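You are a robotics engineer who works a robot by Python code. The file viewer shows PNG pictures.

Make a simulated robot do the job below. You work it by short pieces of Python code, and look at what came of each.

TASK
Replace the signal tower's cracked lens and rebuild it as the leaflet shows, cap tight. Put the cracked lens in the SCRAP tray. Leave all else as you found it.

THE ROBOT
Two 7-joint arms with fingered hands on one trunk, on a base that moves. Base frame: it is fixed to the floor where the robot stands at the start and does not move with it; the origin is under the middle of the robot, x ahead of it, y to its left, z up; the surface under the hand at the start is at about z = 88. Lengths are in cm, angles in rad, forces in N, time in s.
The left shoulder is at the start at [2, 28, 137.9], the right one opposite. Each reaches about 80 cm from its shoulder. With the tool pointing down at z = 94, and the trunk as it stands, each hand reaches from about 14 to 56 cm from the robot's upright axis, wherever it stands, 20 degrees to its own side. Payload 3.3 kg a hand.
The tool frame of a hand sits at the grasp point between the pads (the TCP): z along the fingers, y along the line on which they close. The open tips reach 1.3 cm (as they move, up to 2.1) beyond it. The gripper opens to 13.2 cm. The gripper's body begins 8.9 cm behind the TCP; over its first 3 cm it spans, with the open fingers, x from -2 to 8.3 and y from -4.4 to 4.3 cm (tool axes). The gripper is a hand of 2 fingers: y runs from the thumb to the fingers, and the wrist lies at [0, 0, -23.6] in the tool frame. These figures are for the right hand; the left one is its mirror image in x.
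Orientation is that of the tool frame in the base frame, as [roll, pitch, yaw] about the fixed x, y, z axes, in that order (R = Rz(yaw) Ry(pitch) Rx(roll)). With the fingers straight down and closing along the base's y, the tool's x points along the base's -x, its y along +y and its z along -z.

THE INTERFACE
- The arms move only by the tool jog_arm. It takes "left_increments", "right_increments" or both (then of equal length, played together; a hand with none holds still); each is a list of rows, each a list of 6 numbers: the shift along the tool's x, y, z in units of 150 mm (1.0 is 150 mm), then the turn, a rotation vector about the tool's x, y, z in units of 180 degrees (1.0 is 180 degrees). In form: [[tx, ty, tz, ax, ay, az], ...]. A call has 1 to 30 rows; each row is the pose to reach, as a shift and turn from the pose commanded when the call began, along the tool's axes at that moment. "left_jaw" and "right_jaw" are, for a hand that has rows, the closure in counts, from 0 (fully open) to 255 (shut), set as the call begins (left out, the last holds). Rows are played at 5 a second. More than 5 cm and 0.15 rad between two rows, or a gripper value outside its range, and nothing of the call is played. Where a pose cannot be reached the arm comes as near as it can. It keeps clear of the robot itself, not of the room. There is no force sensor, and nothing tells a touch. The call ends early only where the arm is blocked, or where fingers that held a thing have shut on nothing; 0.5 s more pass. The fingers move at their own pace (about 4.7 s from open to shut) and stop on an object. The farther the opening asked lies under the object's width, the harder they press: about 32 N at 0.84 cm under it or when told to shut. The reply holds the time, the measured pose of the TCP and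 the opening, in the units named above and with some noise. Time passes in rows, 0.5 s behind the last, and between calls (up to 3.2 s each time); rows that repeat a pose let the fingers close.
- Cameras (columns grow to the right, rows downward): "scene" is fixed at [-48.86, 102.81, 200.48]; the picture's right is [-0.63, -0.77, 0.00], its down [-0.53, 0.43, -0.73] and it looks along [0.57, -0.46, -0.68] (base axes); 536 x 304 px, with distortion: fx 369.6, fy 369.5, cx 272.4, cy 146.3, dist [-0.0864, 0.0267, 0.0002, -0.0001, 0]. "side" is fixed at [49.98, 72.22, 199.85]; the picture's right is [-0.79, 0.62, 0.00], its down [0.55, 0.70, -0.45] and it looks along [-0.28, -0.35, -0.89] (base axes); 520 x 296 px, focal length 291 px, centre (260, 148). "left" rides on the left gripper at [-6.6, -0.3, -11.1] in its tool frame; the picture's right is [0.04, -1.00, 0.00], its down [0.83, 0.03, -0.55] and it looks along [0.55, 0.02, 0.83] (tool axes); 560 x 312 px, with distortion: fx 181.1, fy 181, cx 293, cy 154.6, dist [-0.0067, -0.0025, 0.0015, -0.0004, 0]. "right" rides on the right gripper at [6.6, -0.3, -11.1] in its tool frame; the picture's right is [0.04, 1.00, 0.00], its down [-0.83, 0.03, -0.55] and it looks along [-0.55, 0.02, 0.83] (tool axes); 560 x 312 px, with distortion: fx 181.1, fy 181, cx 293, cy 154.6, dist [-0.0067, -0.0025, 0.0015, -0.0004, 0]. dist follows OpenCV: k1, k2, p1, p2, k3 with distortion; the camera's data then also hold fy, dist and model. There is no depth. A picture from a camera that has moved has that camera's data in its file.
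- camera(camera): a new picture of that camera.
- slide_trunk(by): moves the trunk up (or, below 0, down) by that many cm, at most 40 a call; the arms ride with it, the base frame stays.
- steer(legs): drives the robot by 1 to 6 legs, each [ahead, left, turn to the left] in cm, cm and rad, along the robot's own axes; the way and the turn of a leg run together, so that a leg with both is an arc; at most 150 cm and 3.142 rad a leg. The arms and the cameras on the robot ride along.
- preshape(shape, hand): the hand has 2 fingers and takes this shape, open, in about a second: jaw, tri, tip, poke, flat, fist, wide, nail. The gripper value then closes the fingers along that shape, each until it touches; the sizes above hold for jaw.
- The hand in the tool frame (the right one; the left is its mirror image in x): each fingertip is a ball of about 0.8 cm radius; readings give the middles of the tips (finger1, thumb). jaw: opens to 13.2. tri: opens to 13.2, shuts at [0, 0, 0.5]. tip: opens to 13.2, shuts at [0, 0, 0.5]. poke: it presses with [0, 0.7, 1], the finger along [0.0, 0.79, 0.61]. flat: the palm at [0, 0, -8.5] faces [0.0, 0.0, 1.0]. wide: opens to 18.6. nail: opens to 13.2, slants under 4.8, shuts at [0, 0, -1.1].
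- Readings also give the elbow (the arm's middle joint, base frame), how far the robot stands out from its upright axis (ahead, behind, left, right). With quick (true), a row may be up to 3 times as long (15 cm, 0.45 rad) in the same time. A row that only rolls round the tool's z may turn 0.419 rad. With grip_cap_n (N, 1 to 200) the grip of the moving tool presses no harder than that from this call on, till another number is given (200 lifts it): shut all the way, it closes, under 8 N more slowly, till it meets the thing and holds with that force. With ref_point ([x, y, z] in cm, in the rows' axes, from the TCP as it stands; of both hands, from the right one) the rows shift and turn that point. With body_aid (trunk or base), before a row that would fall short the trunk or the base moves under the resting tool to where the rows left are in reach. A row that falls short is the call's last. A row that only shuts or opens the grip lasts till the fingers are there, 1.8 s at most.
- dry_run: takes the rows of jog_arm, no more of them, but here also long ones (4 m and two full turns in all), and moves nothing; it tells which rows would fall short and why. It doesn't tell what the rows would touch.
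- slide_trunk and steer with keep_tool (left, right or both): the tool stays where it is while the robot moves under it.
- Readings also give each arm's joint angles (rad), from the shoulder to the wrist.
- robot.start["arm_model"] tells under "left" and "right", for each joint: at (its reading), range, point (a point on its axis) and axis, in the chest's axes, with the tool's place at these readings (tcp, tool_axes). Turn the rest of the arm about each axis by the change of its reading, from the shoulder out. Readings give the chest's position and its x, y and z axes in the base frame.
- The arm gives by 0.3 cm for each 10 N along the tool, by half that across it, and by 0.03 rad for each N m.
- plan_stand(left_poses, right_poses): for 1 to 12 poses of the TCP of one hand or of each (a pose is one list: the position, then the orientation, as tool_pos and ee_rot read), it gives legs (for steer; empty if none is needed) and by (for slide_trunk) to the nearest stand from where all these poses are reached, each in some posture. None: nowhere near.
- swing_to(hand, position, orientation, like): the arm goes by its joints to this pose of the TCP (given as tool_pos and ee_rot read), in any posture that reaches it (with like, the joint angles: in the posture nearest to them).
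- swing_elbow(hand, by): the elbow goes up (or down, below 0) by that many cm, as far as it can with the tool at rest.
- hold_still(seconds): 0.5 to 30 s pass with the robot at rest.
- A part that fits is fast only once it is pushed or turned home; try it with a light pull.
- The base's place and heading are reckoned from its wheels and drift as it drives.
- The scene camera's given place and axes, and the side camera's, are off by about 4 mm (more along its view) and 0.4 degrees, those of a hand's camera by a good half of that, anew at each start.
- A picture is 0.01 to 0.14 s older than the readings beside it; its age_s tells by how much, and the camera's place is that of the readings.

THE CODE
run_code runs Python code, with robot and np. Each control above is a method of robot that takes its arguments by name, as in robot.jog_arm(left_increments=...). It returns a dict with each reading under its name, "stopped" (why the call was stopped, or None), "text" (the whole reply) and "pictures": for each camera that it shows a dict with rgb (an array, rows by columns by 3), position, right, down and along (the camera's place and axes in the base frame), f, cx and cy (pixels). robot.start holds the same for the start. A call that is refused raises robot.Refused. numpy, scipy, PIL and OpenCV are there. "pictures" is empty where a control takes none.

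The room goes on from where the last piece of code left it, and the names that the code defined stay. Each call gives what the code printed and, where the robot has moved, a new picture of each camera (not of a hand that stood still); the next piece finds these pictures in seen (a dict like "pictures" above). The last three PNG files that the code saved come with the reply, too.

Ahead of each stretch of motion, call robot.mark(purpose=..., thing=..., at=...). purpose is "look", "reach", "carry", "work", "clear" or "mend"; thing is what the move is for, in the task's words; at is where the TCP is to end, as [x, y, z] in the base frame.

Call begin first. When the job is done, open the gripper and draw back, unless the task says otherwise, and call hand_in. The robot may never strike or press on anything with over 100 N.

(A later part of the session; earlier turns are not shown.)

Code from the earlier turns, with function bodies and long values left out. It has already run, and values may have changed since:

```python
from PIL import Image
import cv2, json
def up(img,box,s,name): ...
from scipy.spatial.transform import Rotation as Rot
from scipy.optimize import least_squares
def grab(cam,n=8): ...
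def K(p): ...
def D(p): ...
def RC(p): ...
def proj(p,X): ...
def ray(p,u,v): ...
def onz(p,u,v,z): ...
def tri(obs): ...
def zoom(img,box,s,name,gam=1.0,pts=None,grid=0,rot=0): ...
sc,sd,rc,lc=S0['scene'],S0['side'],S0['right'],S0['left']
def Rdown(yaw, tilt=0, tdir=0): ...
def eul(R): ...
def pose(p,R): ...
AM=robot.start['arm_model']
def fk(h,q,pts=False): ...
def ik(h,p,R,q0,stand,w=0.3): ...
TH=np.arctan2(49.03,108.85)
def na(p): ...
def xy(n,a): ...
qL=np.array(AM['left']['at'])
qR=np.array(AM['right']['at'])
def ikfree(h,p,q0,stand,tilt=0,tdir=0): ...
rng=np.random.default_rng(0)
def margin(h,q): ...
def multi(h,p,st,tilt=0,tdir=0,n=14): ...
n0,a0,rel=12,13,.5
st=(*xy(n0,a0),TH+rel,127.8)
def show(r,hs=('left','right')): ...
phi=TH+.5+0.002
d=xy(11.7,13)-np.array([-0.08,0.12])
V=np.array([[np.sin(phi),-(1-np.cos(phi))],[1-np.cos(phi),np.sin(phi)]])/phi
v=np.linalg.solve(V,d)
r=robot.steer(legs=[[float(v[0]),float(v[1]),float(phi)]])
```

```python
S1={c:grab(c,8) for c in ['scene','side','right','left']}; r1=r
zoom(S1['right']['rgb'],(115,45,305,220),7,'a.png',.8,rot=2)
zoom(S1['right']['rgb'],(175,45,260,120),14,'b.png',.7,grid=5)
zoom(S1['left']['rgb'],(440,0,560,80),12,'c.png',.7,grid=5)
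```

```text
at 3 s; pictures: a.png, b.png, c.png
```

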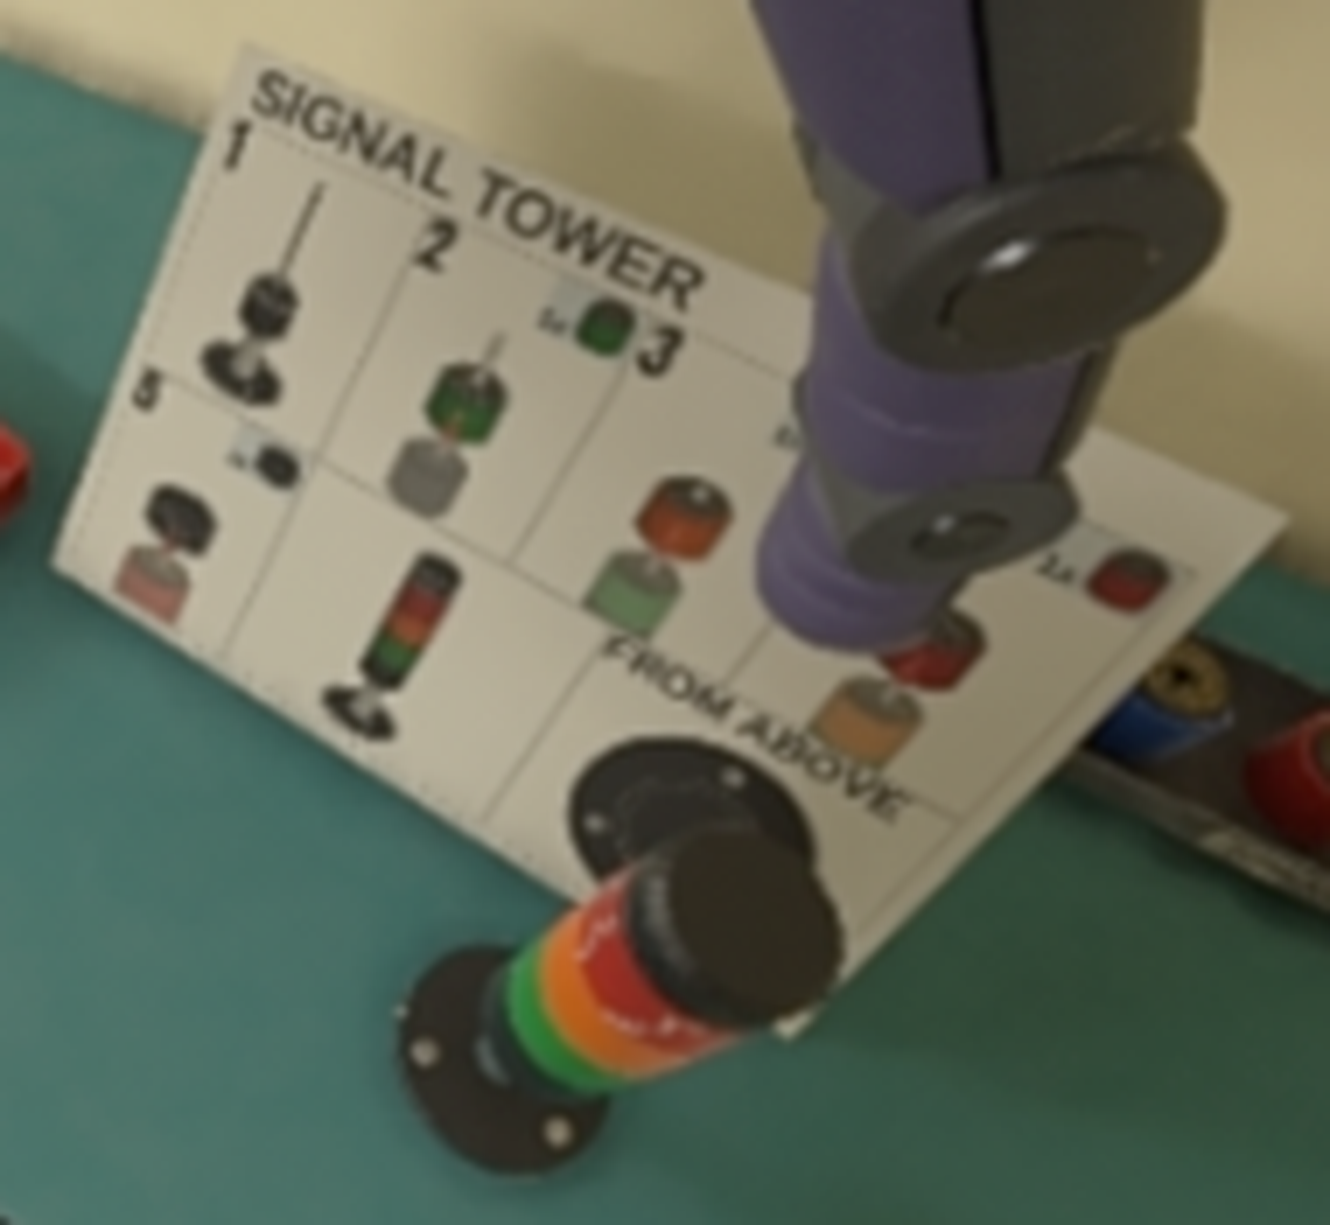

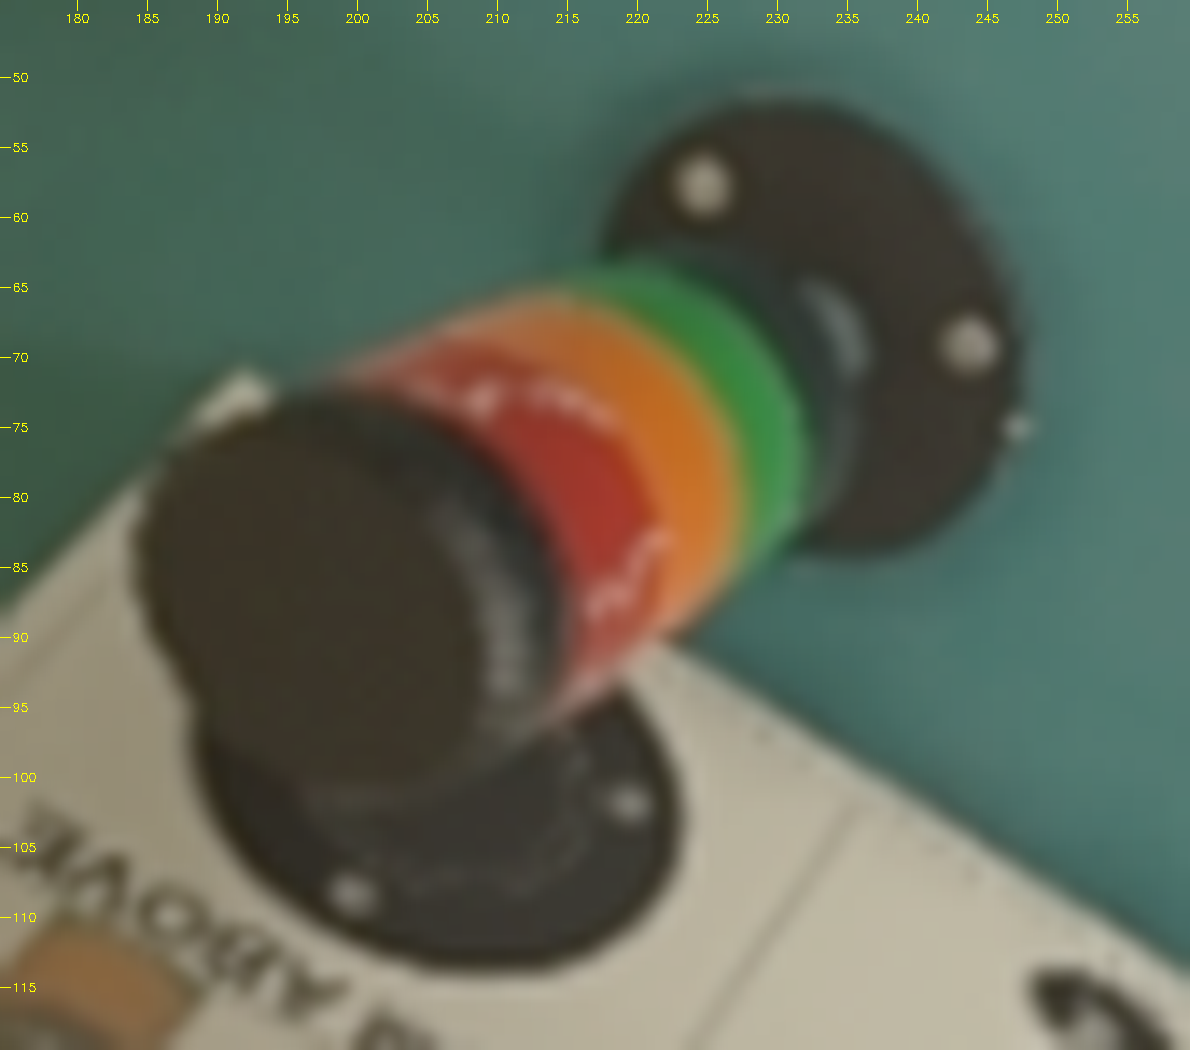

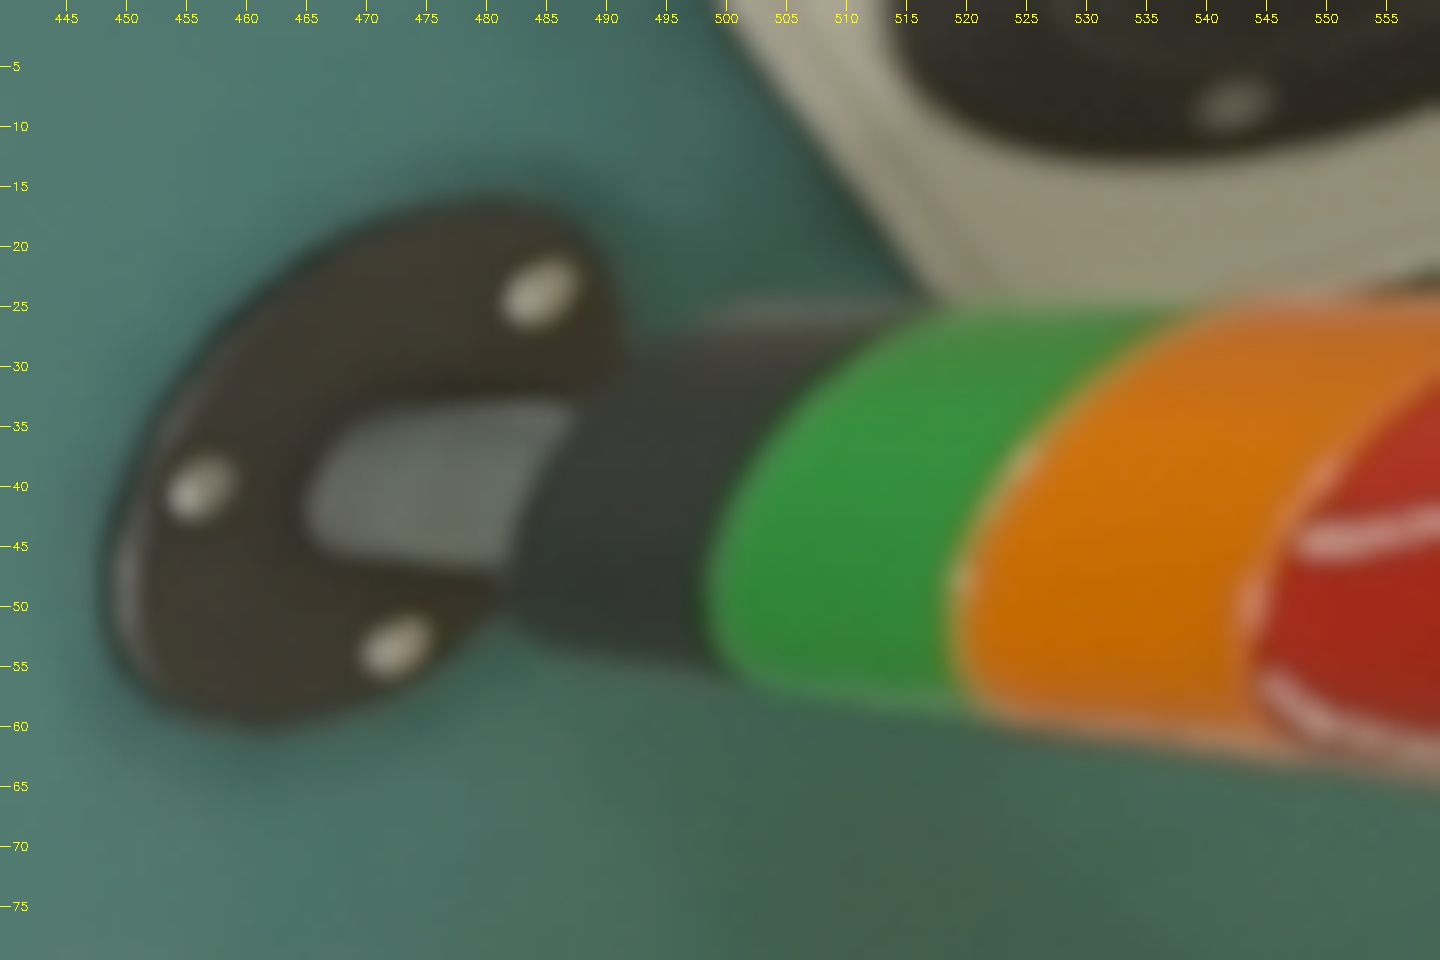

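```python
rc1,lc1=S1['right'],S1['left']
sA=tri([(rc1,243.7,69.1),(lc1,456.2,40.2)]); sB=tri([(rc1,224.8,57.7),(lc1,472.5,53.4)]); print(sA,sB)
print('A with first right view',tri([(rc1,243.7,69.1),(rc,384.2,77.5)]),tri([(rc1,224.8,57.7),(rc,365,85)]))
zs=(sA[0][2]+sB[0][2])/2
print('centre by left',np.mean([onz(lc1,*u,zs) for u in [(456.2,40.2),(472.5,53.4),(484.5,23.8)]],0))
def circ(c,r,n=60,R=np.eye(3)):
    t=np.linspace(0,2*np.pi,n,endpoint=False); return np.array(c)+np.c_[r*np.cos(t),r*np.sin(t),0*t]@R.T
# boundary points: index of height
obs=[(rc1,0,[(220,63.5),(227,66.5),(231,72),(232.3,77),(231.5,82)]),(rc1,1,[(214,65.3),(221,68),(225.5,73),(227.7,79.5),(227,85)]),(rc1,2,[(208,68.5),(214,70.8),(219.5,76.5),(221.7,82),(221,88)]),(rc1,3,[(200,72.3),(207,75),(212.5,81),(214.7,88),(214.3,93)]),
(rc1,4,[(184,84),(186,78),(190,74.7),(185.5,90),(188,95),(200,102)]),
(lc1,0,[(498.3,49),(501,39.5),(507,31.5),(515,26.3),(501,56)]),(lc1,1,[(518.5,51),(521.5,42),(528,33),(536,27),(521,58)]),(lc1,2,[(543.5,54),(546,45),(552,37.5),(559,31)]),
(rc,0,[(379.3,97),(382,91),(387,87),(392,85.5)]),(rc,1,[(385.3,103),(388,95.5),(393,91),(400,88.7)]),(rc,2,[(392.7,107),(396,101),(401,96.3),(406,94)]),(rc,3,[(401,115),(403.5,108),(409,102.5),(417,99.3)]),(rc,4,[(431.7,111),(429.5,117.5),(424,122.5),(415,125.7),(409,124.3)])]
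def f(x):
    out=[]
    for p,i,uv in obs:
        off=x[8:10] if p is rc else 0
        for u,v in uv: out.append(np.linalg.norm(onz(p,u,v,x[3+i])[:2]-x[:2]-off)-x[2])
    return np.r_[out,0.1*x[8:10]]
s=least_squares(f,[35,33,2.7,99,103,107,111,114,0,0]); print(s.x,np.std(s.fun))
def rot_of(r,h): return Rot.from_euler('xyz',r[h+'_ee_rot']).as_matrix()
def yaw_of(R): return np.arctan2(-R[0,1],R[1,1])
CMD={h:[np.array(r1[h+'_tool_pos']),rot_of(r1,h)] for h in ['left','right']}
ST=(5.3,16.73,0.931,127.9)
q=np.array(r1['right_joint angles'])
for yaw in [1.2,1.0,.8,.6]:
    print(yaw,ik('right',[35,33,113],Rdown(yaw),[2.38,.26,-1.95,2.02,-1.08,.63,2.5],ST))
```

```text
(array([32.75, 34.77, 87.32]), [0.14, 0.14]) (array([35.39, 28.94, 87.39]), [0.13, 0.13])
A with first right view (array([31.62, 34.69, 89.65]), [0.34, 0.34]) (array([34.18, 29.07, 89.68]), [0.33, 0.33])
centre by left [35.89 32.68 87.35]
[ 35.58  32.77   2.93  98.51 102.66 106.99 111.42 112.85  -0.81   0.76] 0.08673803702579322
1.2 (array([ 2.44,  0.25, -2.04,  2.03, -0.98,  0.66,  1.51]), np.float64(0.005599699825876146), array([ 44.39,  14.04, 149.26]))
1.0 (array([ 2.43,  0.25, -2.03,  2.03, -1.  ,  0.65,  1.71]), np.float64(0.0045347793765501115), array([ 44.63,  14.15, 149.02]))
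0.8 (array([ 2.42,  0.26, -2.01,  2.03, -1.02,  0.65,  1.9 ]), np.float64(0.003450779085719553), array([ 44.86,  14.25, 148.78]))
0.6 (array([ 2.41,  0.26, -1.99,  2.03, -1.04,  0.65,  2.1 ]), np.float64(0.0023464035216717513), array([ 45.08,  14.35, 148.54]))
at 3 s; pictures: none, as the robot has not moved
```

```python
from scipy.spatial.transform import Slerp
def path(h,wps,step=3.5,astep=0.13,ease=True,n=None,smooth=0):
    ps=[CMD[h][0]]+[np.array(w[0],float) for w in wps]; Rs=[CMD[h][1]]+[w[1] for w in wps]
    L=[max(np.linalg.norm(ps[i+1]-ps[i])/step,Rot.from_matrix(Rs[i].T@Rs[i+1]).magnitude()/astep,1e-3) for i in range(len(wps))]
    s=np.r_[0,np.cumsum(L)]
    if n is None: n=int(np.ceil(s[-1]+(1.0 if ease else 0)))
    w=np.ones(n)
    if ease and n>2: w[0]=w[-1]=0.5
    t=np.minimum(np.cumsum(w)/w.sum()*s[-1],s[-1])
    sl=Slerp(s,Rot.from_matrix(Rs)); ps=np.array(ps)
    def P(x): return np.array([np.interp(x,s,ps[:,k]) for k in range(3)])
    out=[]
    for x in t:
        m=min(smooth,x,s[-1]-x)
        out.append((np.mean([P(y) for y in np.linspace(x-m,x+m,9)],0),sl(x).as_matrix()))
    return out
def rows(h,poses):
    p0,R0=CMD[h]; out=[]
    for p,R in poses:
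        out.append([float(x) for x in np.r_[R0.T@(p-p0)/15,Rot.from_matrix(R0.T@R).as_rotvec()/np.pi]])
    return out
LAST={}
def play(left=None,right=None,lj=None,rj=None,dry=False,**kw):
    a={}
    if left and right:
        n=max(len(left),len(right)); left=left+[left[-1]]*(n-len(left)); right=right+[right[-1]]*(n-len(right))
    if left: a['left_increments']=rows('left',left)
    if right: a['right_increments']=rows('right',right)
    if dry:
        r=robot.dry_run(**a); print('DRY',r['text']); return r
    if lj is not None: a['left_jaw']=int(lj)
    if rj is not None: a['right_jaw']=int(rj)
    r=robot.jog_arm(**a,**kw); LAST['r']=r
    for h,ps in (('left',left),('right',right)):
        if ps:
            CMD[h]=[np.array(ps[-1][0],float),ps[-1][1]]
            e=np.array(r[h+'_tool_pos'])-CMD[h][0]; er=Rot.from_matrix(rot_of(r,h)@CMD[h][1].T).as_rotvec()
            print(h,'pos',r[h+'_tool_pos'],'err',e,'roterr',np.round(er,3).tolist(),'w',r[h+'_width'],'q',np.round(r[h+'_joint angles'],2).tolist())
    if r['stopped']: print('STOPPED',r['text'])
    return r
robot.mark(purpose='reach',thing="signal tower's cap",at=[35.3,32.8,119.5])
r=robot.slide_trunk(by=-10); show(r); print(r['chest position'])
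CMD={h:[np.array(r[h+'_tool_pos']),rot_of(r,h)] for h in ['left','right']}
pp=path('right',[([31,35,125],Rdown(0.2)),([35.3,32.8,119.5],Rdown(0.0))],smooth=1.5)
d=play(right=pp,dry=True); print(d.keys())
```

```text
stopped: None clock 4.6
left [-2.93, 56.44, 119.96] [3.141, -0.002, -2.209] w 13.2 q [-0.12, 2.56, 0.61, 2.22, -0.99, 0.9, -1.81]
right [17.78, 41.89, 130.6] [-3.141, -0.001, -2.211] w 13.22 q [2.88, -0.34, -2.26, 1.21, -0.08, 1.51, 2.42]
[5.35, 16.81, 127.73]
DRY every row is in reach
right fingertips at the last pose, as now bent (base frame): [[35.3, 40.0, 119.1], [35.4, 25.2, 119.1]]
dict_keys(['stopped', 'text', 'every row is in reach', 'right fingertips at the last pose, as now bent (base frame)', 'pictures'])
at 5 s; pictures: scene, right, left, side
```

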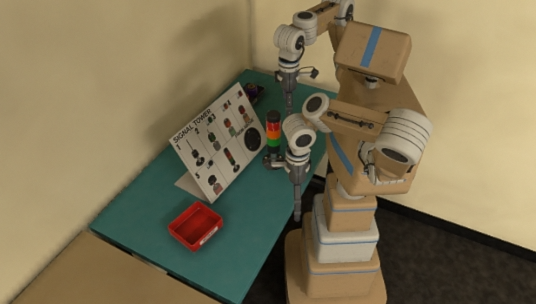

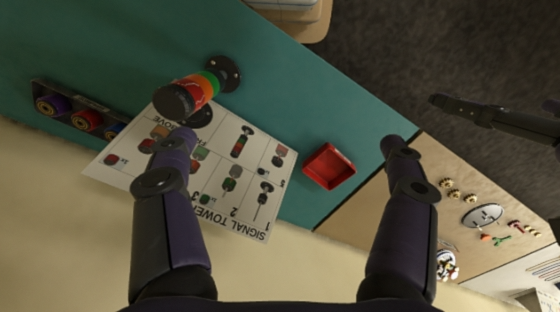

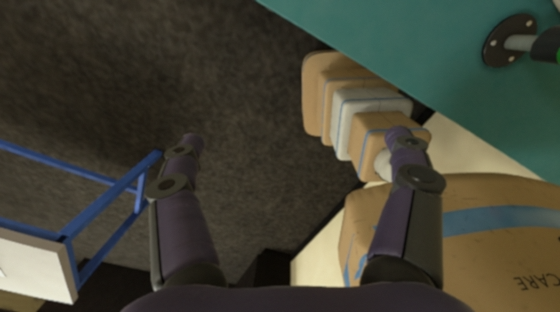

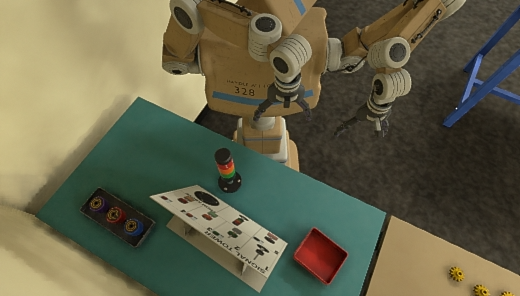

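```python
def grab(cam,n=8):
    ps=[robot.camera(camera=cam)['pictures'][cam] for i in range(n)]
    p=dict(ps[-1]); p['img']=np.mean([x['rgb'].astype(float) for x in ps],0); p['rgb']=np.clip(p['img']+.5,0,255).astype(np.uint8)
    for k in ['position','right','down','along']: p[k]=np.mean([x[k] for x in ps],0)
    return p
rc2=grab('right'); lc2=grab('left')
r=play(right=pp,rj=85)
rc3=grab('right'); print(r['right_fingertips'],r['chest position'])
zoom(rc3['rgb'],(180,20,400,200),6,'a.png',.6,grid=10)
zoom(rc2['rgb'],(145,48,250,130),12,'b.png',.6,grid=5)
```

```text
right pos [35.38, 32.65, 119.58] err [ 0.08 -0.15  0.08] roterr [0.004, 0.001, 0.002] w 8.77 q [2.63, 0.27, -2.04, 1.95, -1.03, 0.87, 2.62]
[[-0.05, 5.24, 0.45], [0.01, -5.29, 0.57]] [5.42, 16.8, 127.92]
at 8 s; pictures: scene, right, side, a.png, b.png
```

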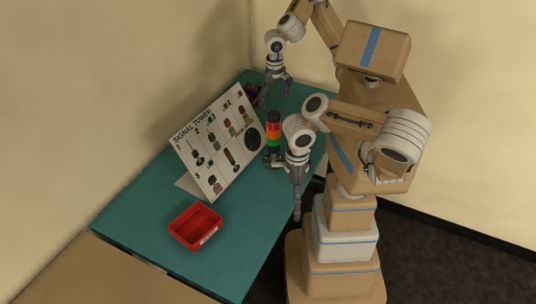

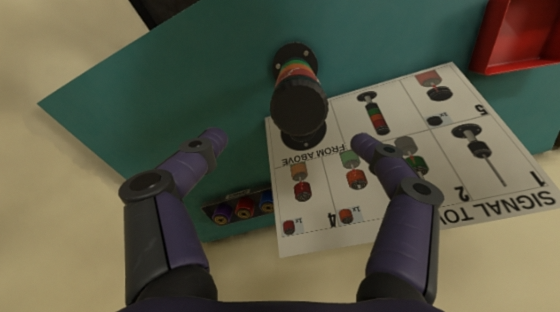

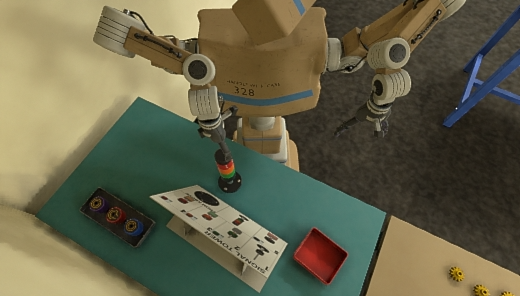

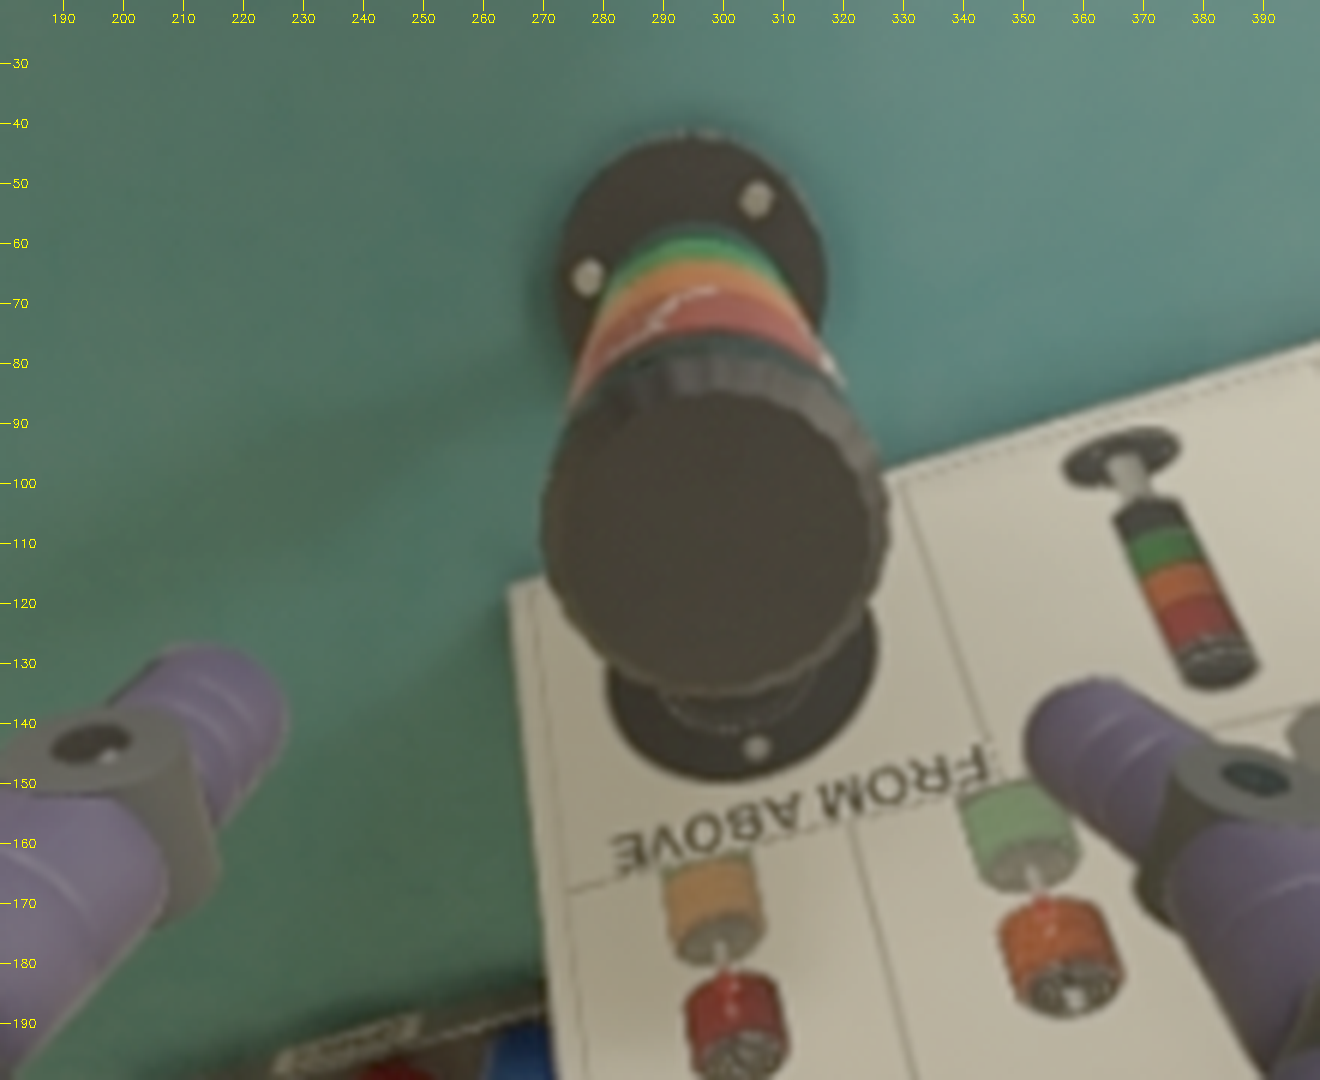

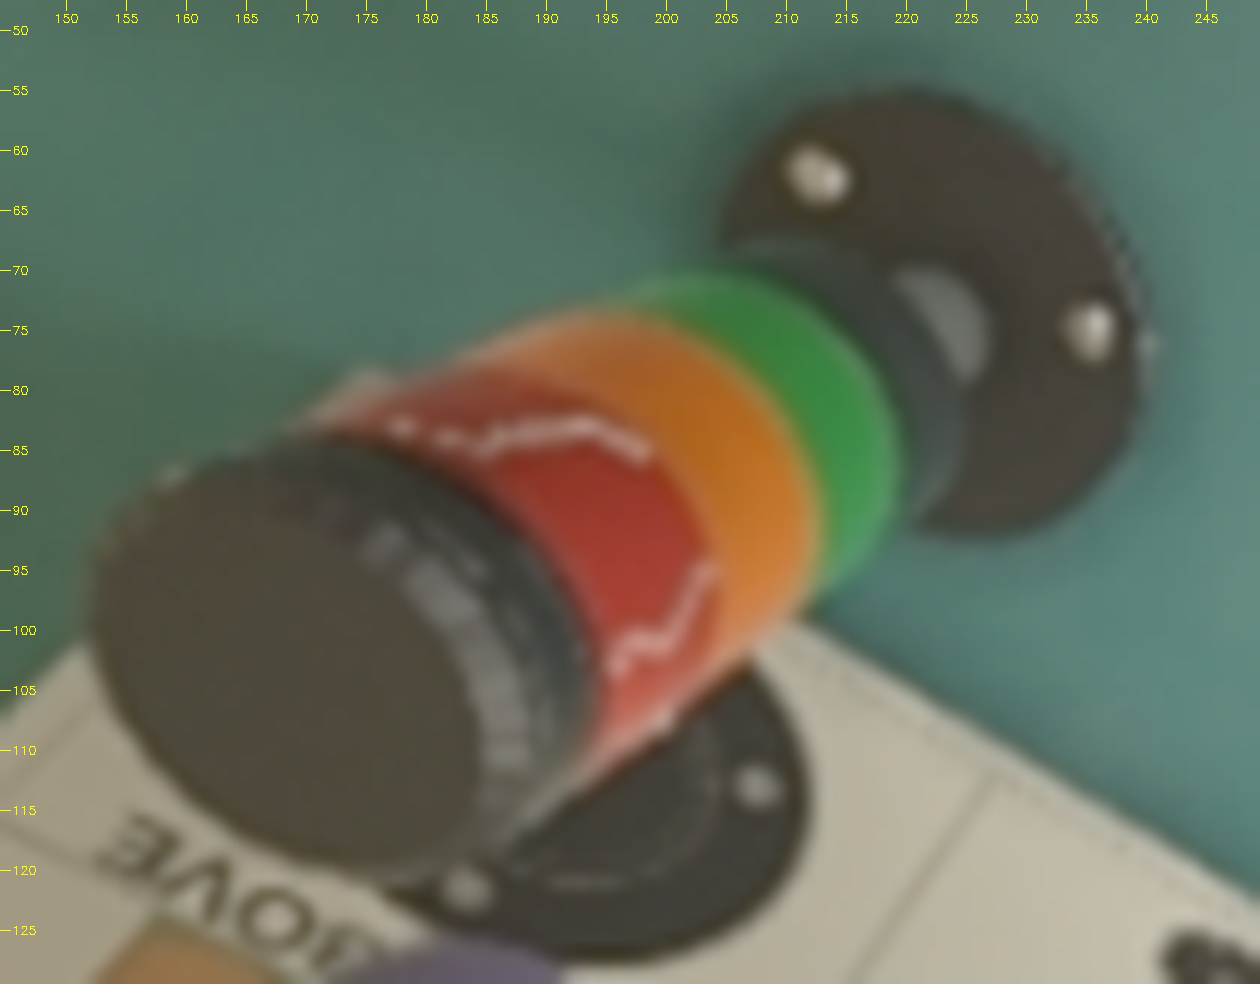

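```python
r3=r
print(tri([(rc1,243.7,69.1),(rc2,235.4,74.9),(rc3,305.6,52.6)]),tri([(rc1,224.8,57.7),(rc2,212.6,62),(rc3,277.5,65.5)]))
obs=[(rc1,0,[(220,63.5),(227,66.5),(231,72),(232.3,77),(231.5,82)]),(rc1,1,[(214,65.3),(221,68),(225.5,73),(227.7,79.5),(227,85)]),(rc1,2,[(208,68.5),(214,70.8),(219.5,76.5),(221.7,82),(221,88)]),(rc1,3,[(200,72.3),(207,75),(212.5,81),(214.7,88),(214.3,93)]),
(rc2,0,[(204,69.8),(211,72),(217,78),(219.6,86),(218,93)]),(rc2,1,[(195,73.2),(203,75.3),(210,82),(213,91),(212,97)]),(rc2,2,[(185,78),(193,79.7),(201,86.5),(204.5,96),(204,103)]),(rc2,3,[(172,83.3),(181,85.3),(188,90.5),(193,98),(194.3,106)]),
(rc3,0,[(296,59),(287,61.5),(305,61.5)]),(rc3,1,[(296,62.4),(286,65.5),(306,65.2)]),(rc3,2,[(297,67),(285,71),(309,71)]),(rc3,3,[(298,74),(286,77.3),(310,77),(279,83)]),
(rc3,4,[(298,84.6),(284,89),(312,88),(321.5,97),(324.3,110),(319,124),(308,132),(298,133.5),(286,130),(273,109)]),
(rc2,4,[(184.5,111),(182,102),(176,94),(167,88.5),(153,100),(156,109),(163,116),(174,119.5),(181,117.5)]),
(rc3,5,[(269.3,106),(271.7,118),(277,126.5),(327.8,106),(326,117),(298,135.6)]),(rc2,5,[(152,97),(154,90.5),(159,87),(176,121),(166,118.7)])]
def f(x):
    out=[]
    for p,i,uv in obs:
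        rr=x[2] if i<4 else x[5+i]
        for u,v in uv: out.append(np.linalg.norm(onz(p,u,v,x[3+i])[:2]-x[:2])-rr)
    return np.array(out)
s=least_squares(f,[35,33,2.7,99,103,107,111,114,113.5,2.5,2.8]); print(s.x,np.std(s.fun)); X=s.x
pts=np.vstack([proj(rc3,circ([*X[:2],X[3+i]],X[2] if i<4 else X[5+i])) for i in (3,4,5)])
def ball(p,c,rad,n=30):
    d=np.array(c)-p['position']; d/=np.linalg.norm(d); a=np.cross(d,[1,0,0]); a/=np.linalg.norm(a); b=np.cross(d,a)
    return proj(p,circ(c,rad,n,np.c_[a,b,d]))
def tips(r,h): return np.array(r[h+'_tool_pos'])+np.array(r[h+'_fingertips'])@rot_of(r,h).T
pts=np.vstack([pts]+[ball(rc3,t,.85) for t in tips(r3,'right')])
zoom(rc3['rgb'],(180,20,400,200),6,'a.png',.6,grid=10,pts=pts)
print('cam in tool',rot_of(r3,'right').T@(rc3['position']-r3['right_tool_pos']))
```

```text
(array([31.48, 34.94, 91.02]), [0.16, 0.12, 0.15]) (array([33.95, 29.51, 91.21]), [0.19, 0.08, 0.2])
[ 34.49  33.02   2.68 100.52 104.42 108.63 112.8  114.94 114.64   2.31
   2.65] 0.12300119601471136
cam in tool [  6.54  -0.23 -11.12]
at 8 s; pictures: a.png
```

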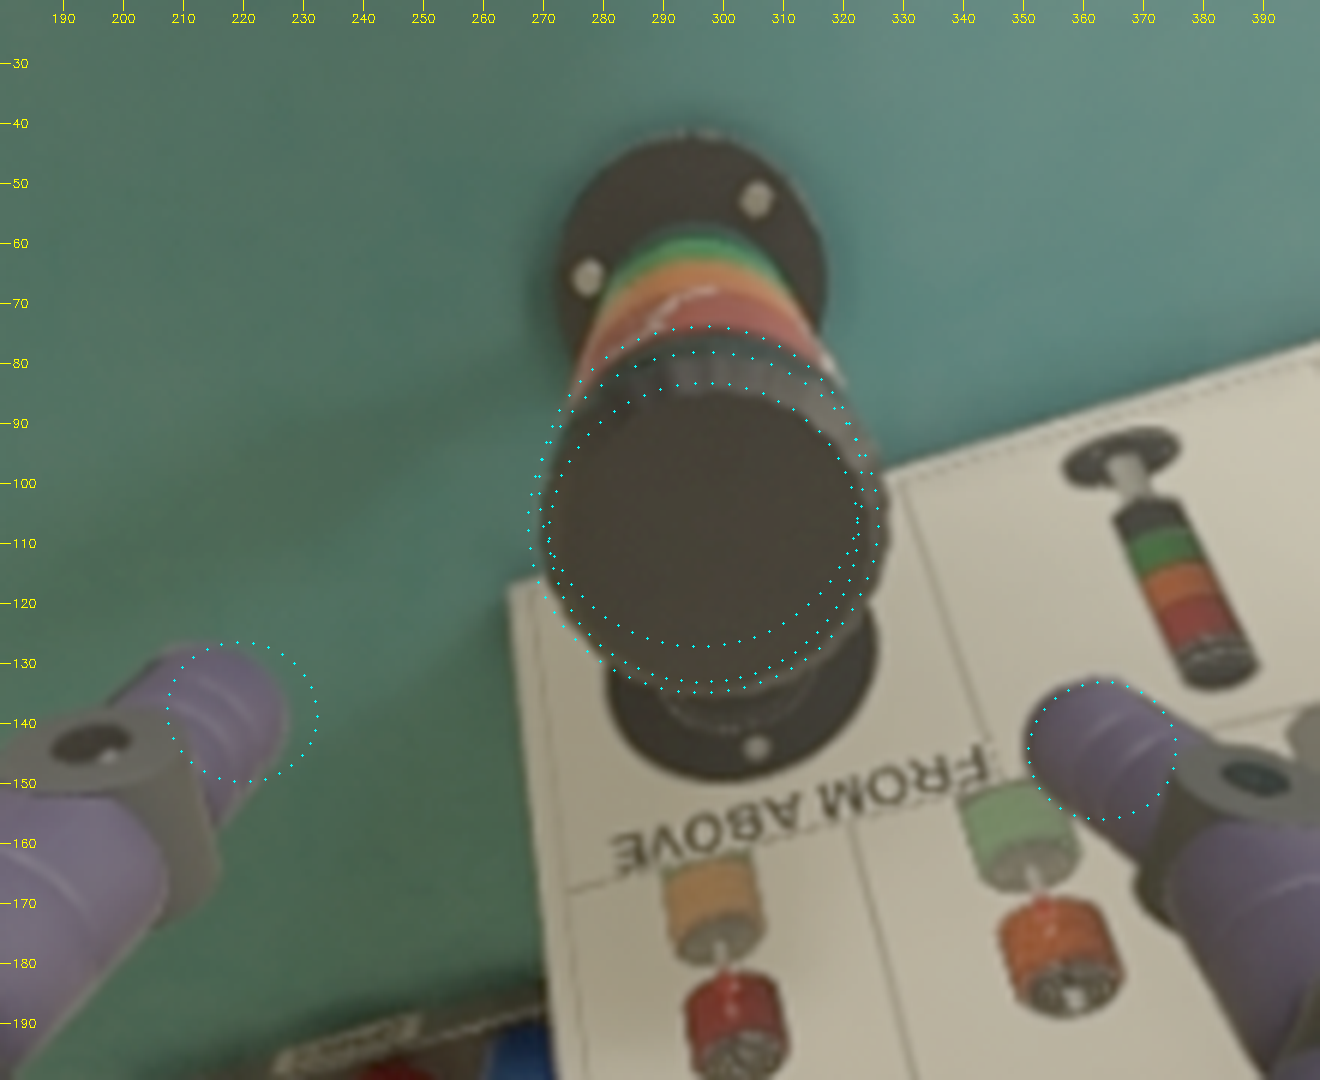

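```python
def blob(p,u,v,sign=1,rad=3):
    g=p['rgb'].astype(float).mean(2)*sign
    for _ in range(3):
        yy,xx=np.mgrid[int(round(v))-rad-1:int(round(v))+rad+2,int(round(u))-rad-1:int(round(u))+rad+2]
        m=(xx-u)**2+(yy-v)**2<=(rad+.3)**2; a=g[yy,xx]; lo=np.percentile(a[m],25); hi=a[m].max()
        w=np.clip((a-lo)/(hi-lo)-.15,0,.4)*m; u,v=(w*xx).sum()/w.sum(),(w*yy).sum()/w.sum()
    return u,v
VW=dict(sc=sc,sd=sd,rc=rc,lc=lc,rc1=rc1,lc1=lc1,rc2=rc2,lc2=lc2,rc3=rc3)
LM=dict(sA=[31.6,34.9,89.8],sB=[34.2,29.2,89.8],sC=[38,34.6,89.8],lTR=[60.1,31,115.4],lTL=[46.4,70.4,115.3],lBR=[45.8,25.9,89],lBL=[32.3,65.3,89.5],pur=[79.4,10.3,93.3],red=[76.2,18,93.2],blu=[73,26,93.2],tFR=[43.4,-28.3,88],tFL=[-5.6,80.5,88],tBR=[102,-2,88])
def sheet(views,name):
    T=[]
    for vn in views:
        p=VW[vn]; row=[]
        for k,Xl in LM.items():
            u,v=proj(p,Xl)[0]; H,W=p['rgb'].shape[:2]; t=np.zeros((147,147,3),np.uint8)
            if 0<u<W and 0<v<H and (np.array(Xl)-p['position'])@p['along']>0:
                u,v=int(round(u)),int(round(v)); a=np.pad(p['rgb'],((10,11),(10,11),(0,0)))[v:v+21,u:u+21]
                t=np.array(Image.fromarray(((a/255.)**.7*255).astype(np.uint8)).resize((147,147),Image.BICUBIC))
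                for j in range(0,21,5):
                    for i in range(0,21,5): cv2.circle(t,(i*7+3,j*7+3),1 if (i,j)!=(10,10) else 2,(0,255,255),-1)
                cv2.putText(t,f'{vn} {k} {u},{v}',(2,16),0,.42,(255,255,0),1); row.append(t)
        T+=row
    while len(T)%9: T.append(np.zeros((147,147,3),np.uint8))
    Image.fromarray(np.vstack([np.hstack(T[i:i+9]) for i in range(0,len(T),9)])).save(name)
sheet(['sc','sd','rc'],'a.png'); sheet(['lc','lc1','lc2','rc1'],'b.png'); sheet(['rc2','rc3'],'c.png')
```

```text
at 8 s; pictures: a.png, b.png, c.png
```

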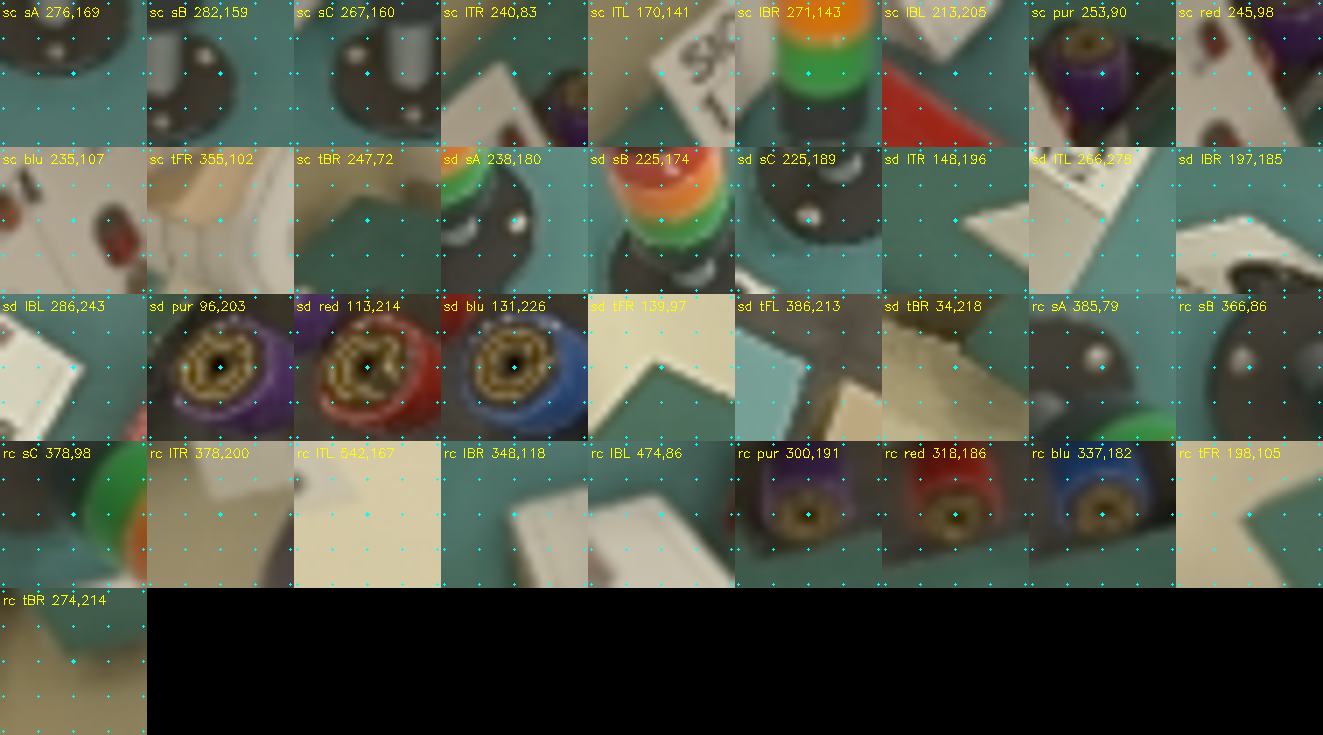

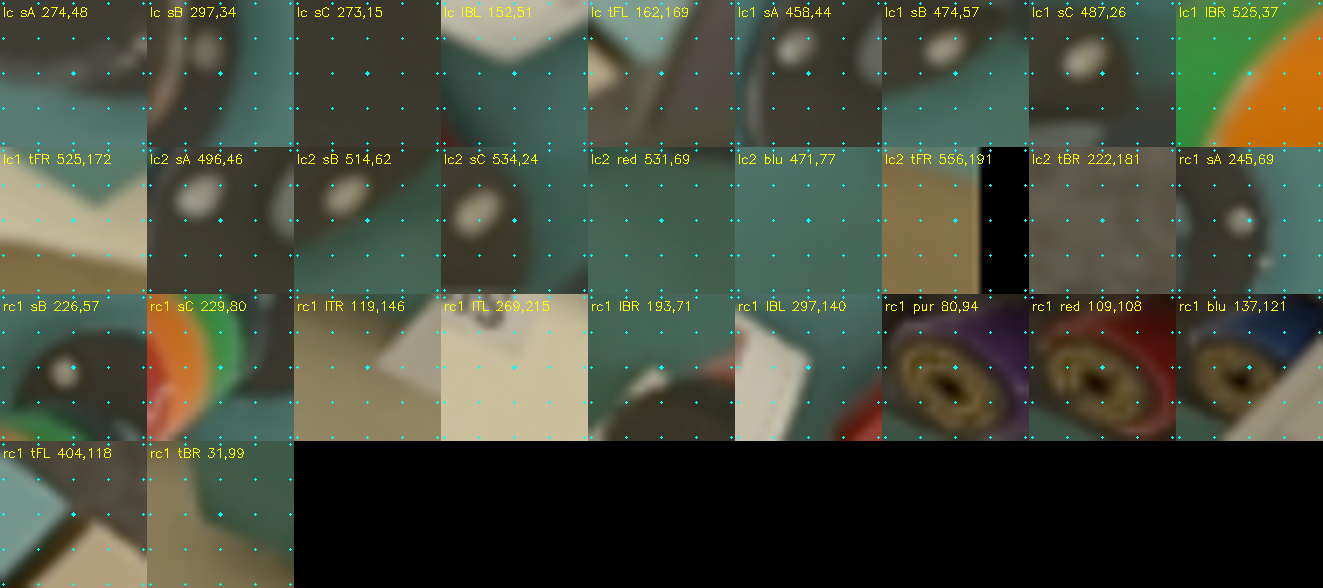

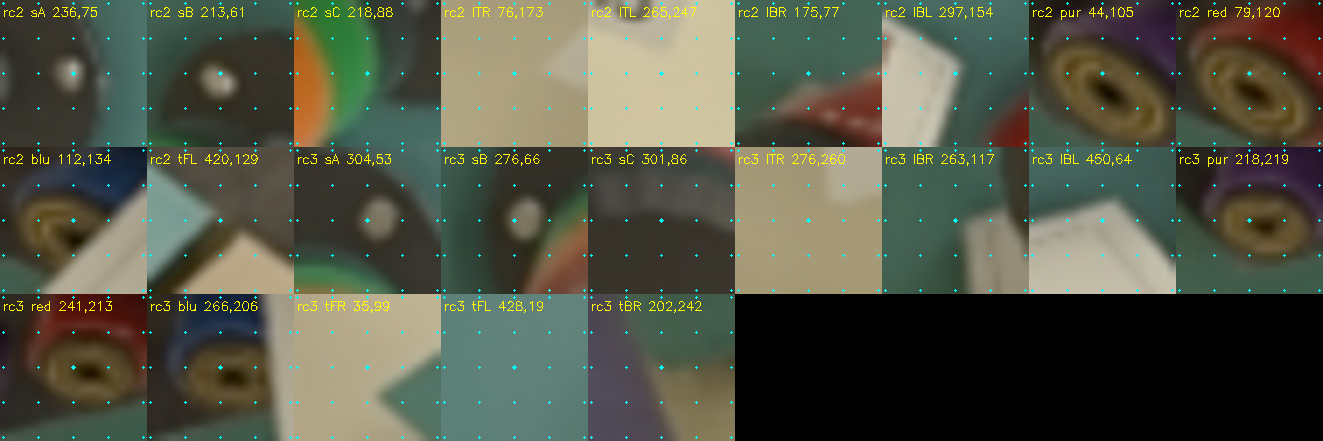

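```python
OB={
'sc':dict(sA=(273.6,166),sB=(279.8,156.6),sC=(265.4,157.2),lTR=(238.2,81.2),lTL=(168.2,139.7),lBL=(211,203.6),pur=(251,85.7)),
'sd':dict(sA=(238.3,180.3),sC=(225,188.4),lTR=(148.6,196.2),lTL=(266.6,277.7),lBR=(196.8,184.2),lBL=(287.6,243),pur=(95.8,202.6),red=(112.8,213.8),blu=(130.8,225.4),tFR=(138.1,96.3),tFL=(385.9,212.4)),
'rc':dict(sA=(384.2,77.7),sB=(365,85),lTR=(377,198.1),lTL=(540.9,165),lBR=(347.1,117.4),lBL=(473.7,83.1),pur=(299.8,191),red=(318.1,186.4),blu=(337.4,181.2),tFR=(196.6,105.8)),
'lc':dict(sB=(295,30.7),lBL=(151,49.7),tFL=(159.4,168.3)),
'lc1':dict(sA=(456.2,40.2),sB=(472.5,53.4),sC=(484.5,23.8),tFR=(528.4,170.1)),
'lc2':dict(sA=(493,42.5),sB=(511.1,58.3),sC=(528.7,22.8)),
'rc1':dict(sA=(243.7,69.1),sB=(224.8,57.7),lTR=(120.3,146),lTL=(270,213.7),lBR=(192,70.7),lBL=(297.4,138.8),pur=(79.1,96.7),red=(108.2,110.2),blu=(135.7,122.8),tFL=(403.3,117.2)),
'rc2':dict(sA=(235.4,74.9),sB=(212.6,62),lTR=(80,172.6),lTL=(267,244.2),lBL=(297.9,152.7),pur=(44.9,107.7),red=(79.2,122.4),tFL=(419.3,127.9)),
'rc3':dict(sA=(305.6,52.6),sB=(277.5,65.5),lTR=(279,257.7),lBR=(264.1,117),lBL=(452,61.1),pur=(220,219.6),red=(243.3,213.6),blu=(267.6,207.3),tFR=(36.4,103.3))}
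CAMOF={k:{'sc':'scene','sd':'side','rc':'right','lc':'left'}[k[:2]] for k in VW}
def corr(p,c,odo=None,jit=None):
    q=dict(p); R=RC(p); U,_,Vt=np.linalg.svd(R); R=U@Vt
    pos=p['position']+c[:3]@R; R=cv2.Rodrigues(np.array(c[3:6]+(0 if jit is None else jit[3:])))[0]@R
    if jit is not None: pos=pos+jit[:3]
    if odo is not None:
        Rz=Rot.from_euler('z',odo[2]).as_matrix(); o=np.array([5.3,16.7,0]); pos=Rz@(pos-o)+o+[odo[0],odo[1],0]; R=R@Rz.T
    q['position']=pos; q['right'],q['down'],q['along']=R
    q['f']=p['f']*(1+c[6]); q['fy']=p.get('fy',p['f'])*(1+c[6]); return q
cams=['scene','side','right','left']; keys=[k for k in LM if k!='tBR']
def bundle(extra=None,nx=0,x0e=[]):
    vs=list(OB)
    def unpack(x):
        C={c:x[7*i:7*i+7] for i,c in enumerate(cams)}; odo=x[28:31]; L={k:x[31+3*i:34+3*i] for i,k in enumerate(keys)}; o=31+3*len(keys)
        J={v:x[o+6*i:o+6*i+6] for i,v in enumerate(vs)}
        V={v:corr(VW[v],C[CAMOF[v]],odo if v in('sc','sd','rc','lc') else None,J[v]) for v in vs}
        return C,odo,L,J,V,x[o+6*len(vs):]
    def f(x):
        C,odo,L,J,V,E=unpack(x); out=[]
        for v in vs:
            ks=list(OB[v]); 
            if ks: out.append(((proj(V[v],[L[k] for k in ks])-np.array([OB[v][k] for k in ks]))/.3).ravel())
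        for c in cams:
            s_=1 if c in('scene','side') else .6
            out.append(C[c]/np.r_[.3*s_,.3*s_,.6*s_,[.006*s_]*3,.004])
        out.append(odo/[.4,.4,.008])
        for v in vs: out.append(J[v]/np.r_[[.04]*3,[.0012]*3])
        out.append([(L['tFR'][2]-L['tFL'][2])/.05,(L['sA'][2]-L['sB'][2])/.02,(L['sA'][2]-L['sC'][2])/.02,(L['pur'][2]-L['red'][2])/.03,(L['blu'][2]-L['red'][2])/.03,(L['lTR'][2]-L['lTL'][2])/.05,(L['lBR'][2]-L['lBL'][2])/.05,(L['tFR'][2]-88)/.6])
        if extra: out.append(extra(C,L,V,E))
        return np.concatenate(out)
    x0=np.r_[np.zeros(31),np.ravel([LM[k] for k in keys]),np.zeros(6*len(vs)),x0e]
    s=least_squares(f,x0,x_scale='jac',loss='soft_l1',f_scale=2.,max_nfev=30)
    sig=np.sqrt(np.diag(np.linalg.pinv(s.jac.T@s.jac)))
    return unpack(s.x),s,sig
(C,odo,L,J,V,E),s,sig=bundle()
for i,c in enumerate(cams): print(c,C[c][:3],np.degrees(C[c][3:6]),round(C[c][6],4),'+-',sig[7*i:7*i+3],np.degrees(sig[7*i+3:7*i+6]))
print(odo[:2],odo[2],np.std(s.fun)); print(L)
zoom(rc3['rgb'],(180,100,400,200),6,'a.png',.6,grid=10,pts=np.vstack([ball(V['rc3'],t,rr) for t,rr in zip(tips(r3,'right'),(.84,.91))]))
pc=corr(rc1,C['right']); zoom(rc1['rgb'],(140,100,440,200),5,'b.png',.6,grid=10,pts=np.vstack([ball(pc,t,rr) for t,rr in zip(tips(r1,'right'),(.84,.91))]))
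pc=corr(lc,C['left']); zoom(lc['rgb'],(140,100,440,200),5,'c.png',.6,grid=10,pts=np.vstack([ball(pc,t,rr) for t,rr in zip(tips(robot.start,'left'),(.84,.91))]))
```

```text
scene [ 0.1  -0.11 -0.04] [ 0.52 -0.17 -0.1 ] -0.0003 +- [0.28 0.27 0.48] [0.13 0.13 0.19]
side [0.2  0.19 0.07] [ 0.18  0.26 -0.11] -0.0007 +- [0.22 0.24 0.39] [0.14 0.12 0.15]
right [0.12 0.04 0.34] [ 0.36  0.03 -0.13] 0.0 +- [0.09 0.13 0.2 ] [0.11 0.09 0.11]
left [ 0.14  0.06 -0.02] [-0.08 -0.22 -0.12] 0.0022 +- [0.14 0.15 0.23] [0.14 0.1  0.12]
[0.08 0.2 ] 0.006831258313680234 0.4810225380237014
{'sA': array([32.11, 35.36, 89.14]), 'sB': array([34.72, 29.71, 89.14]), 'sC': array([38.34, 34.79, 89.14]), 'lTR': array([ 60.5 ,  31.49, 114.71]), 'lTL': array([ 46.39,  71.05, 114.67]), 'lBR': array([46.25, 26.31, 88.75]), 'lBL': array([32.21, 65.96, 88.75]), 'pur': array([80.18, 11.06, 93.28]), 'red': array([76.96, 18.84, 93.28]), 'blu': array([73.64, 26.72, 93.28]), 'tFR': array([ 44.68, -28.1 ,  88.16]), 'tFL': array([-5.19, 80.6 , 88.17])}
at 8 s; pictures: a.png, b.png, c.png
```

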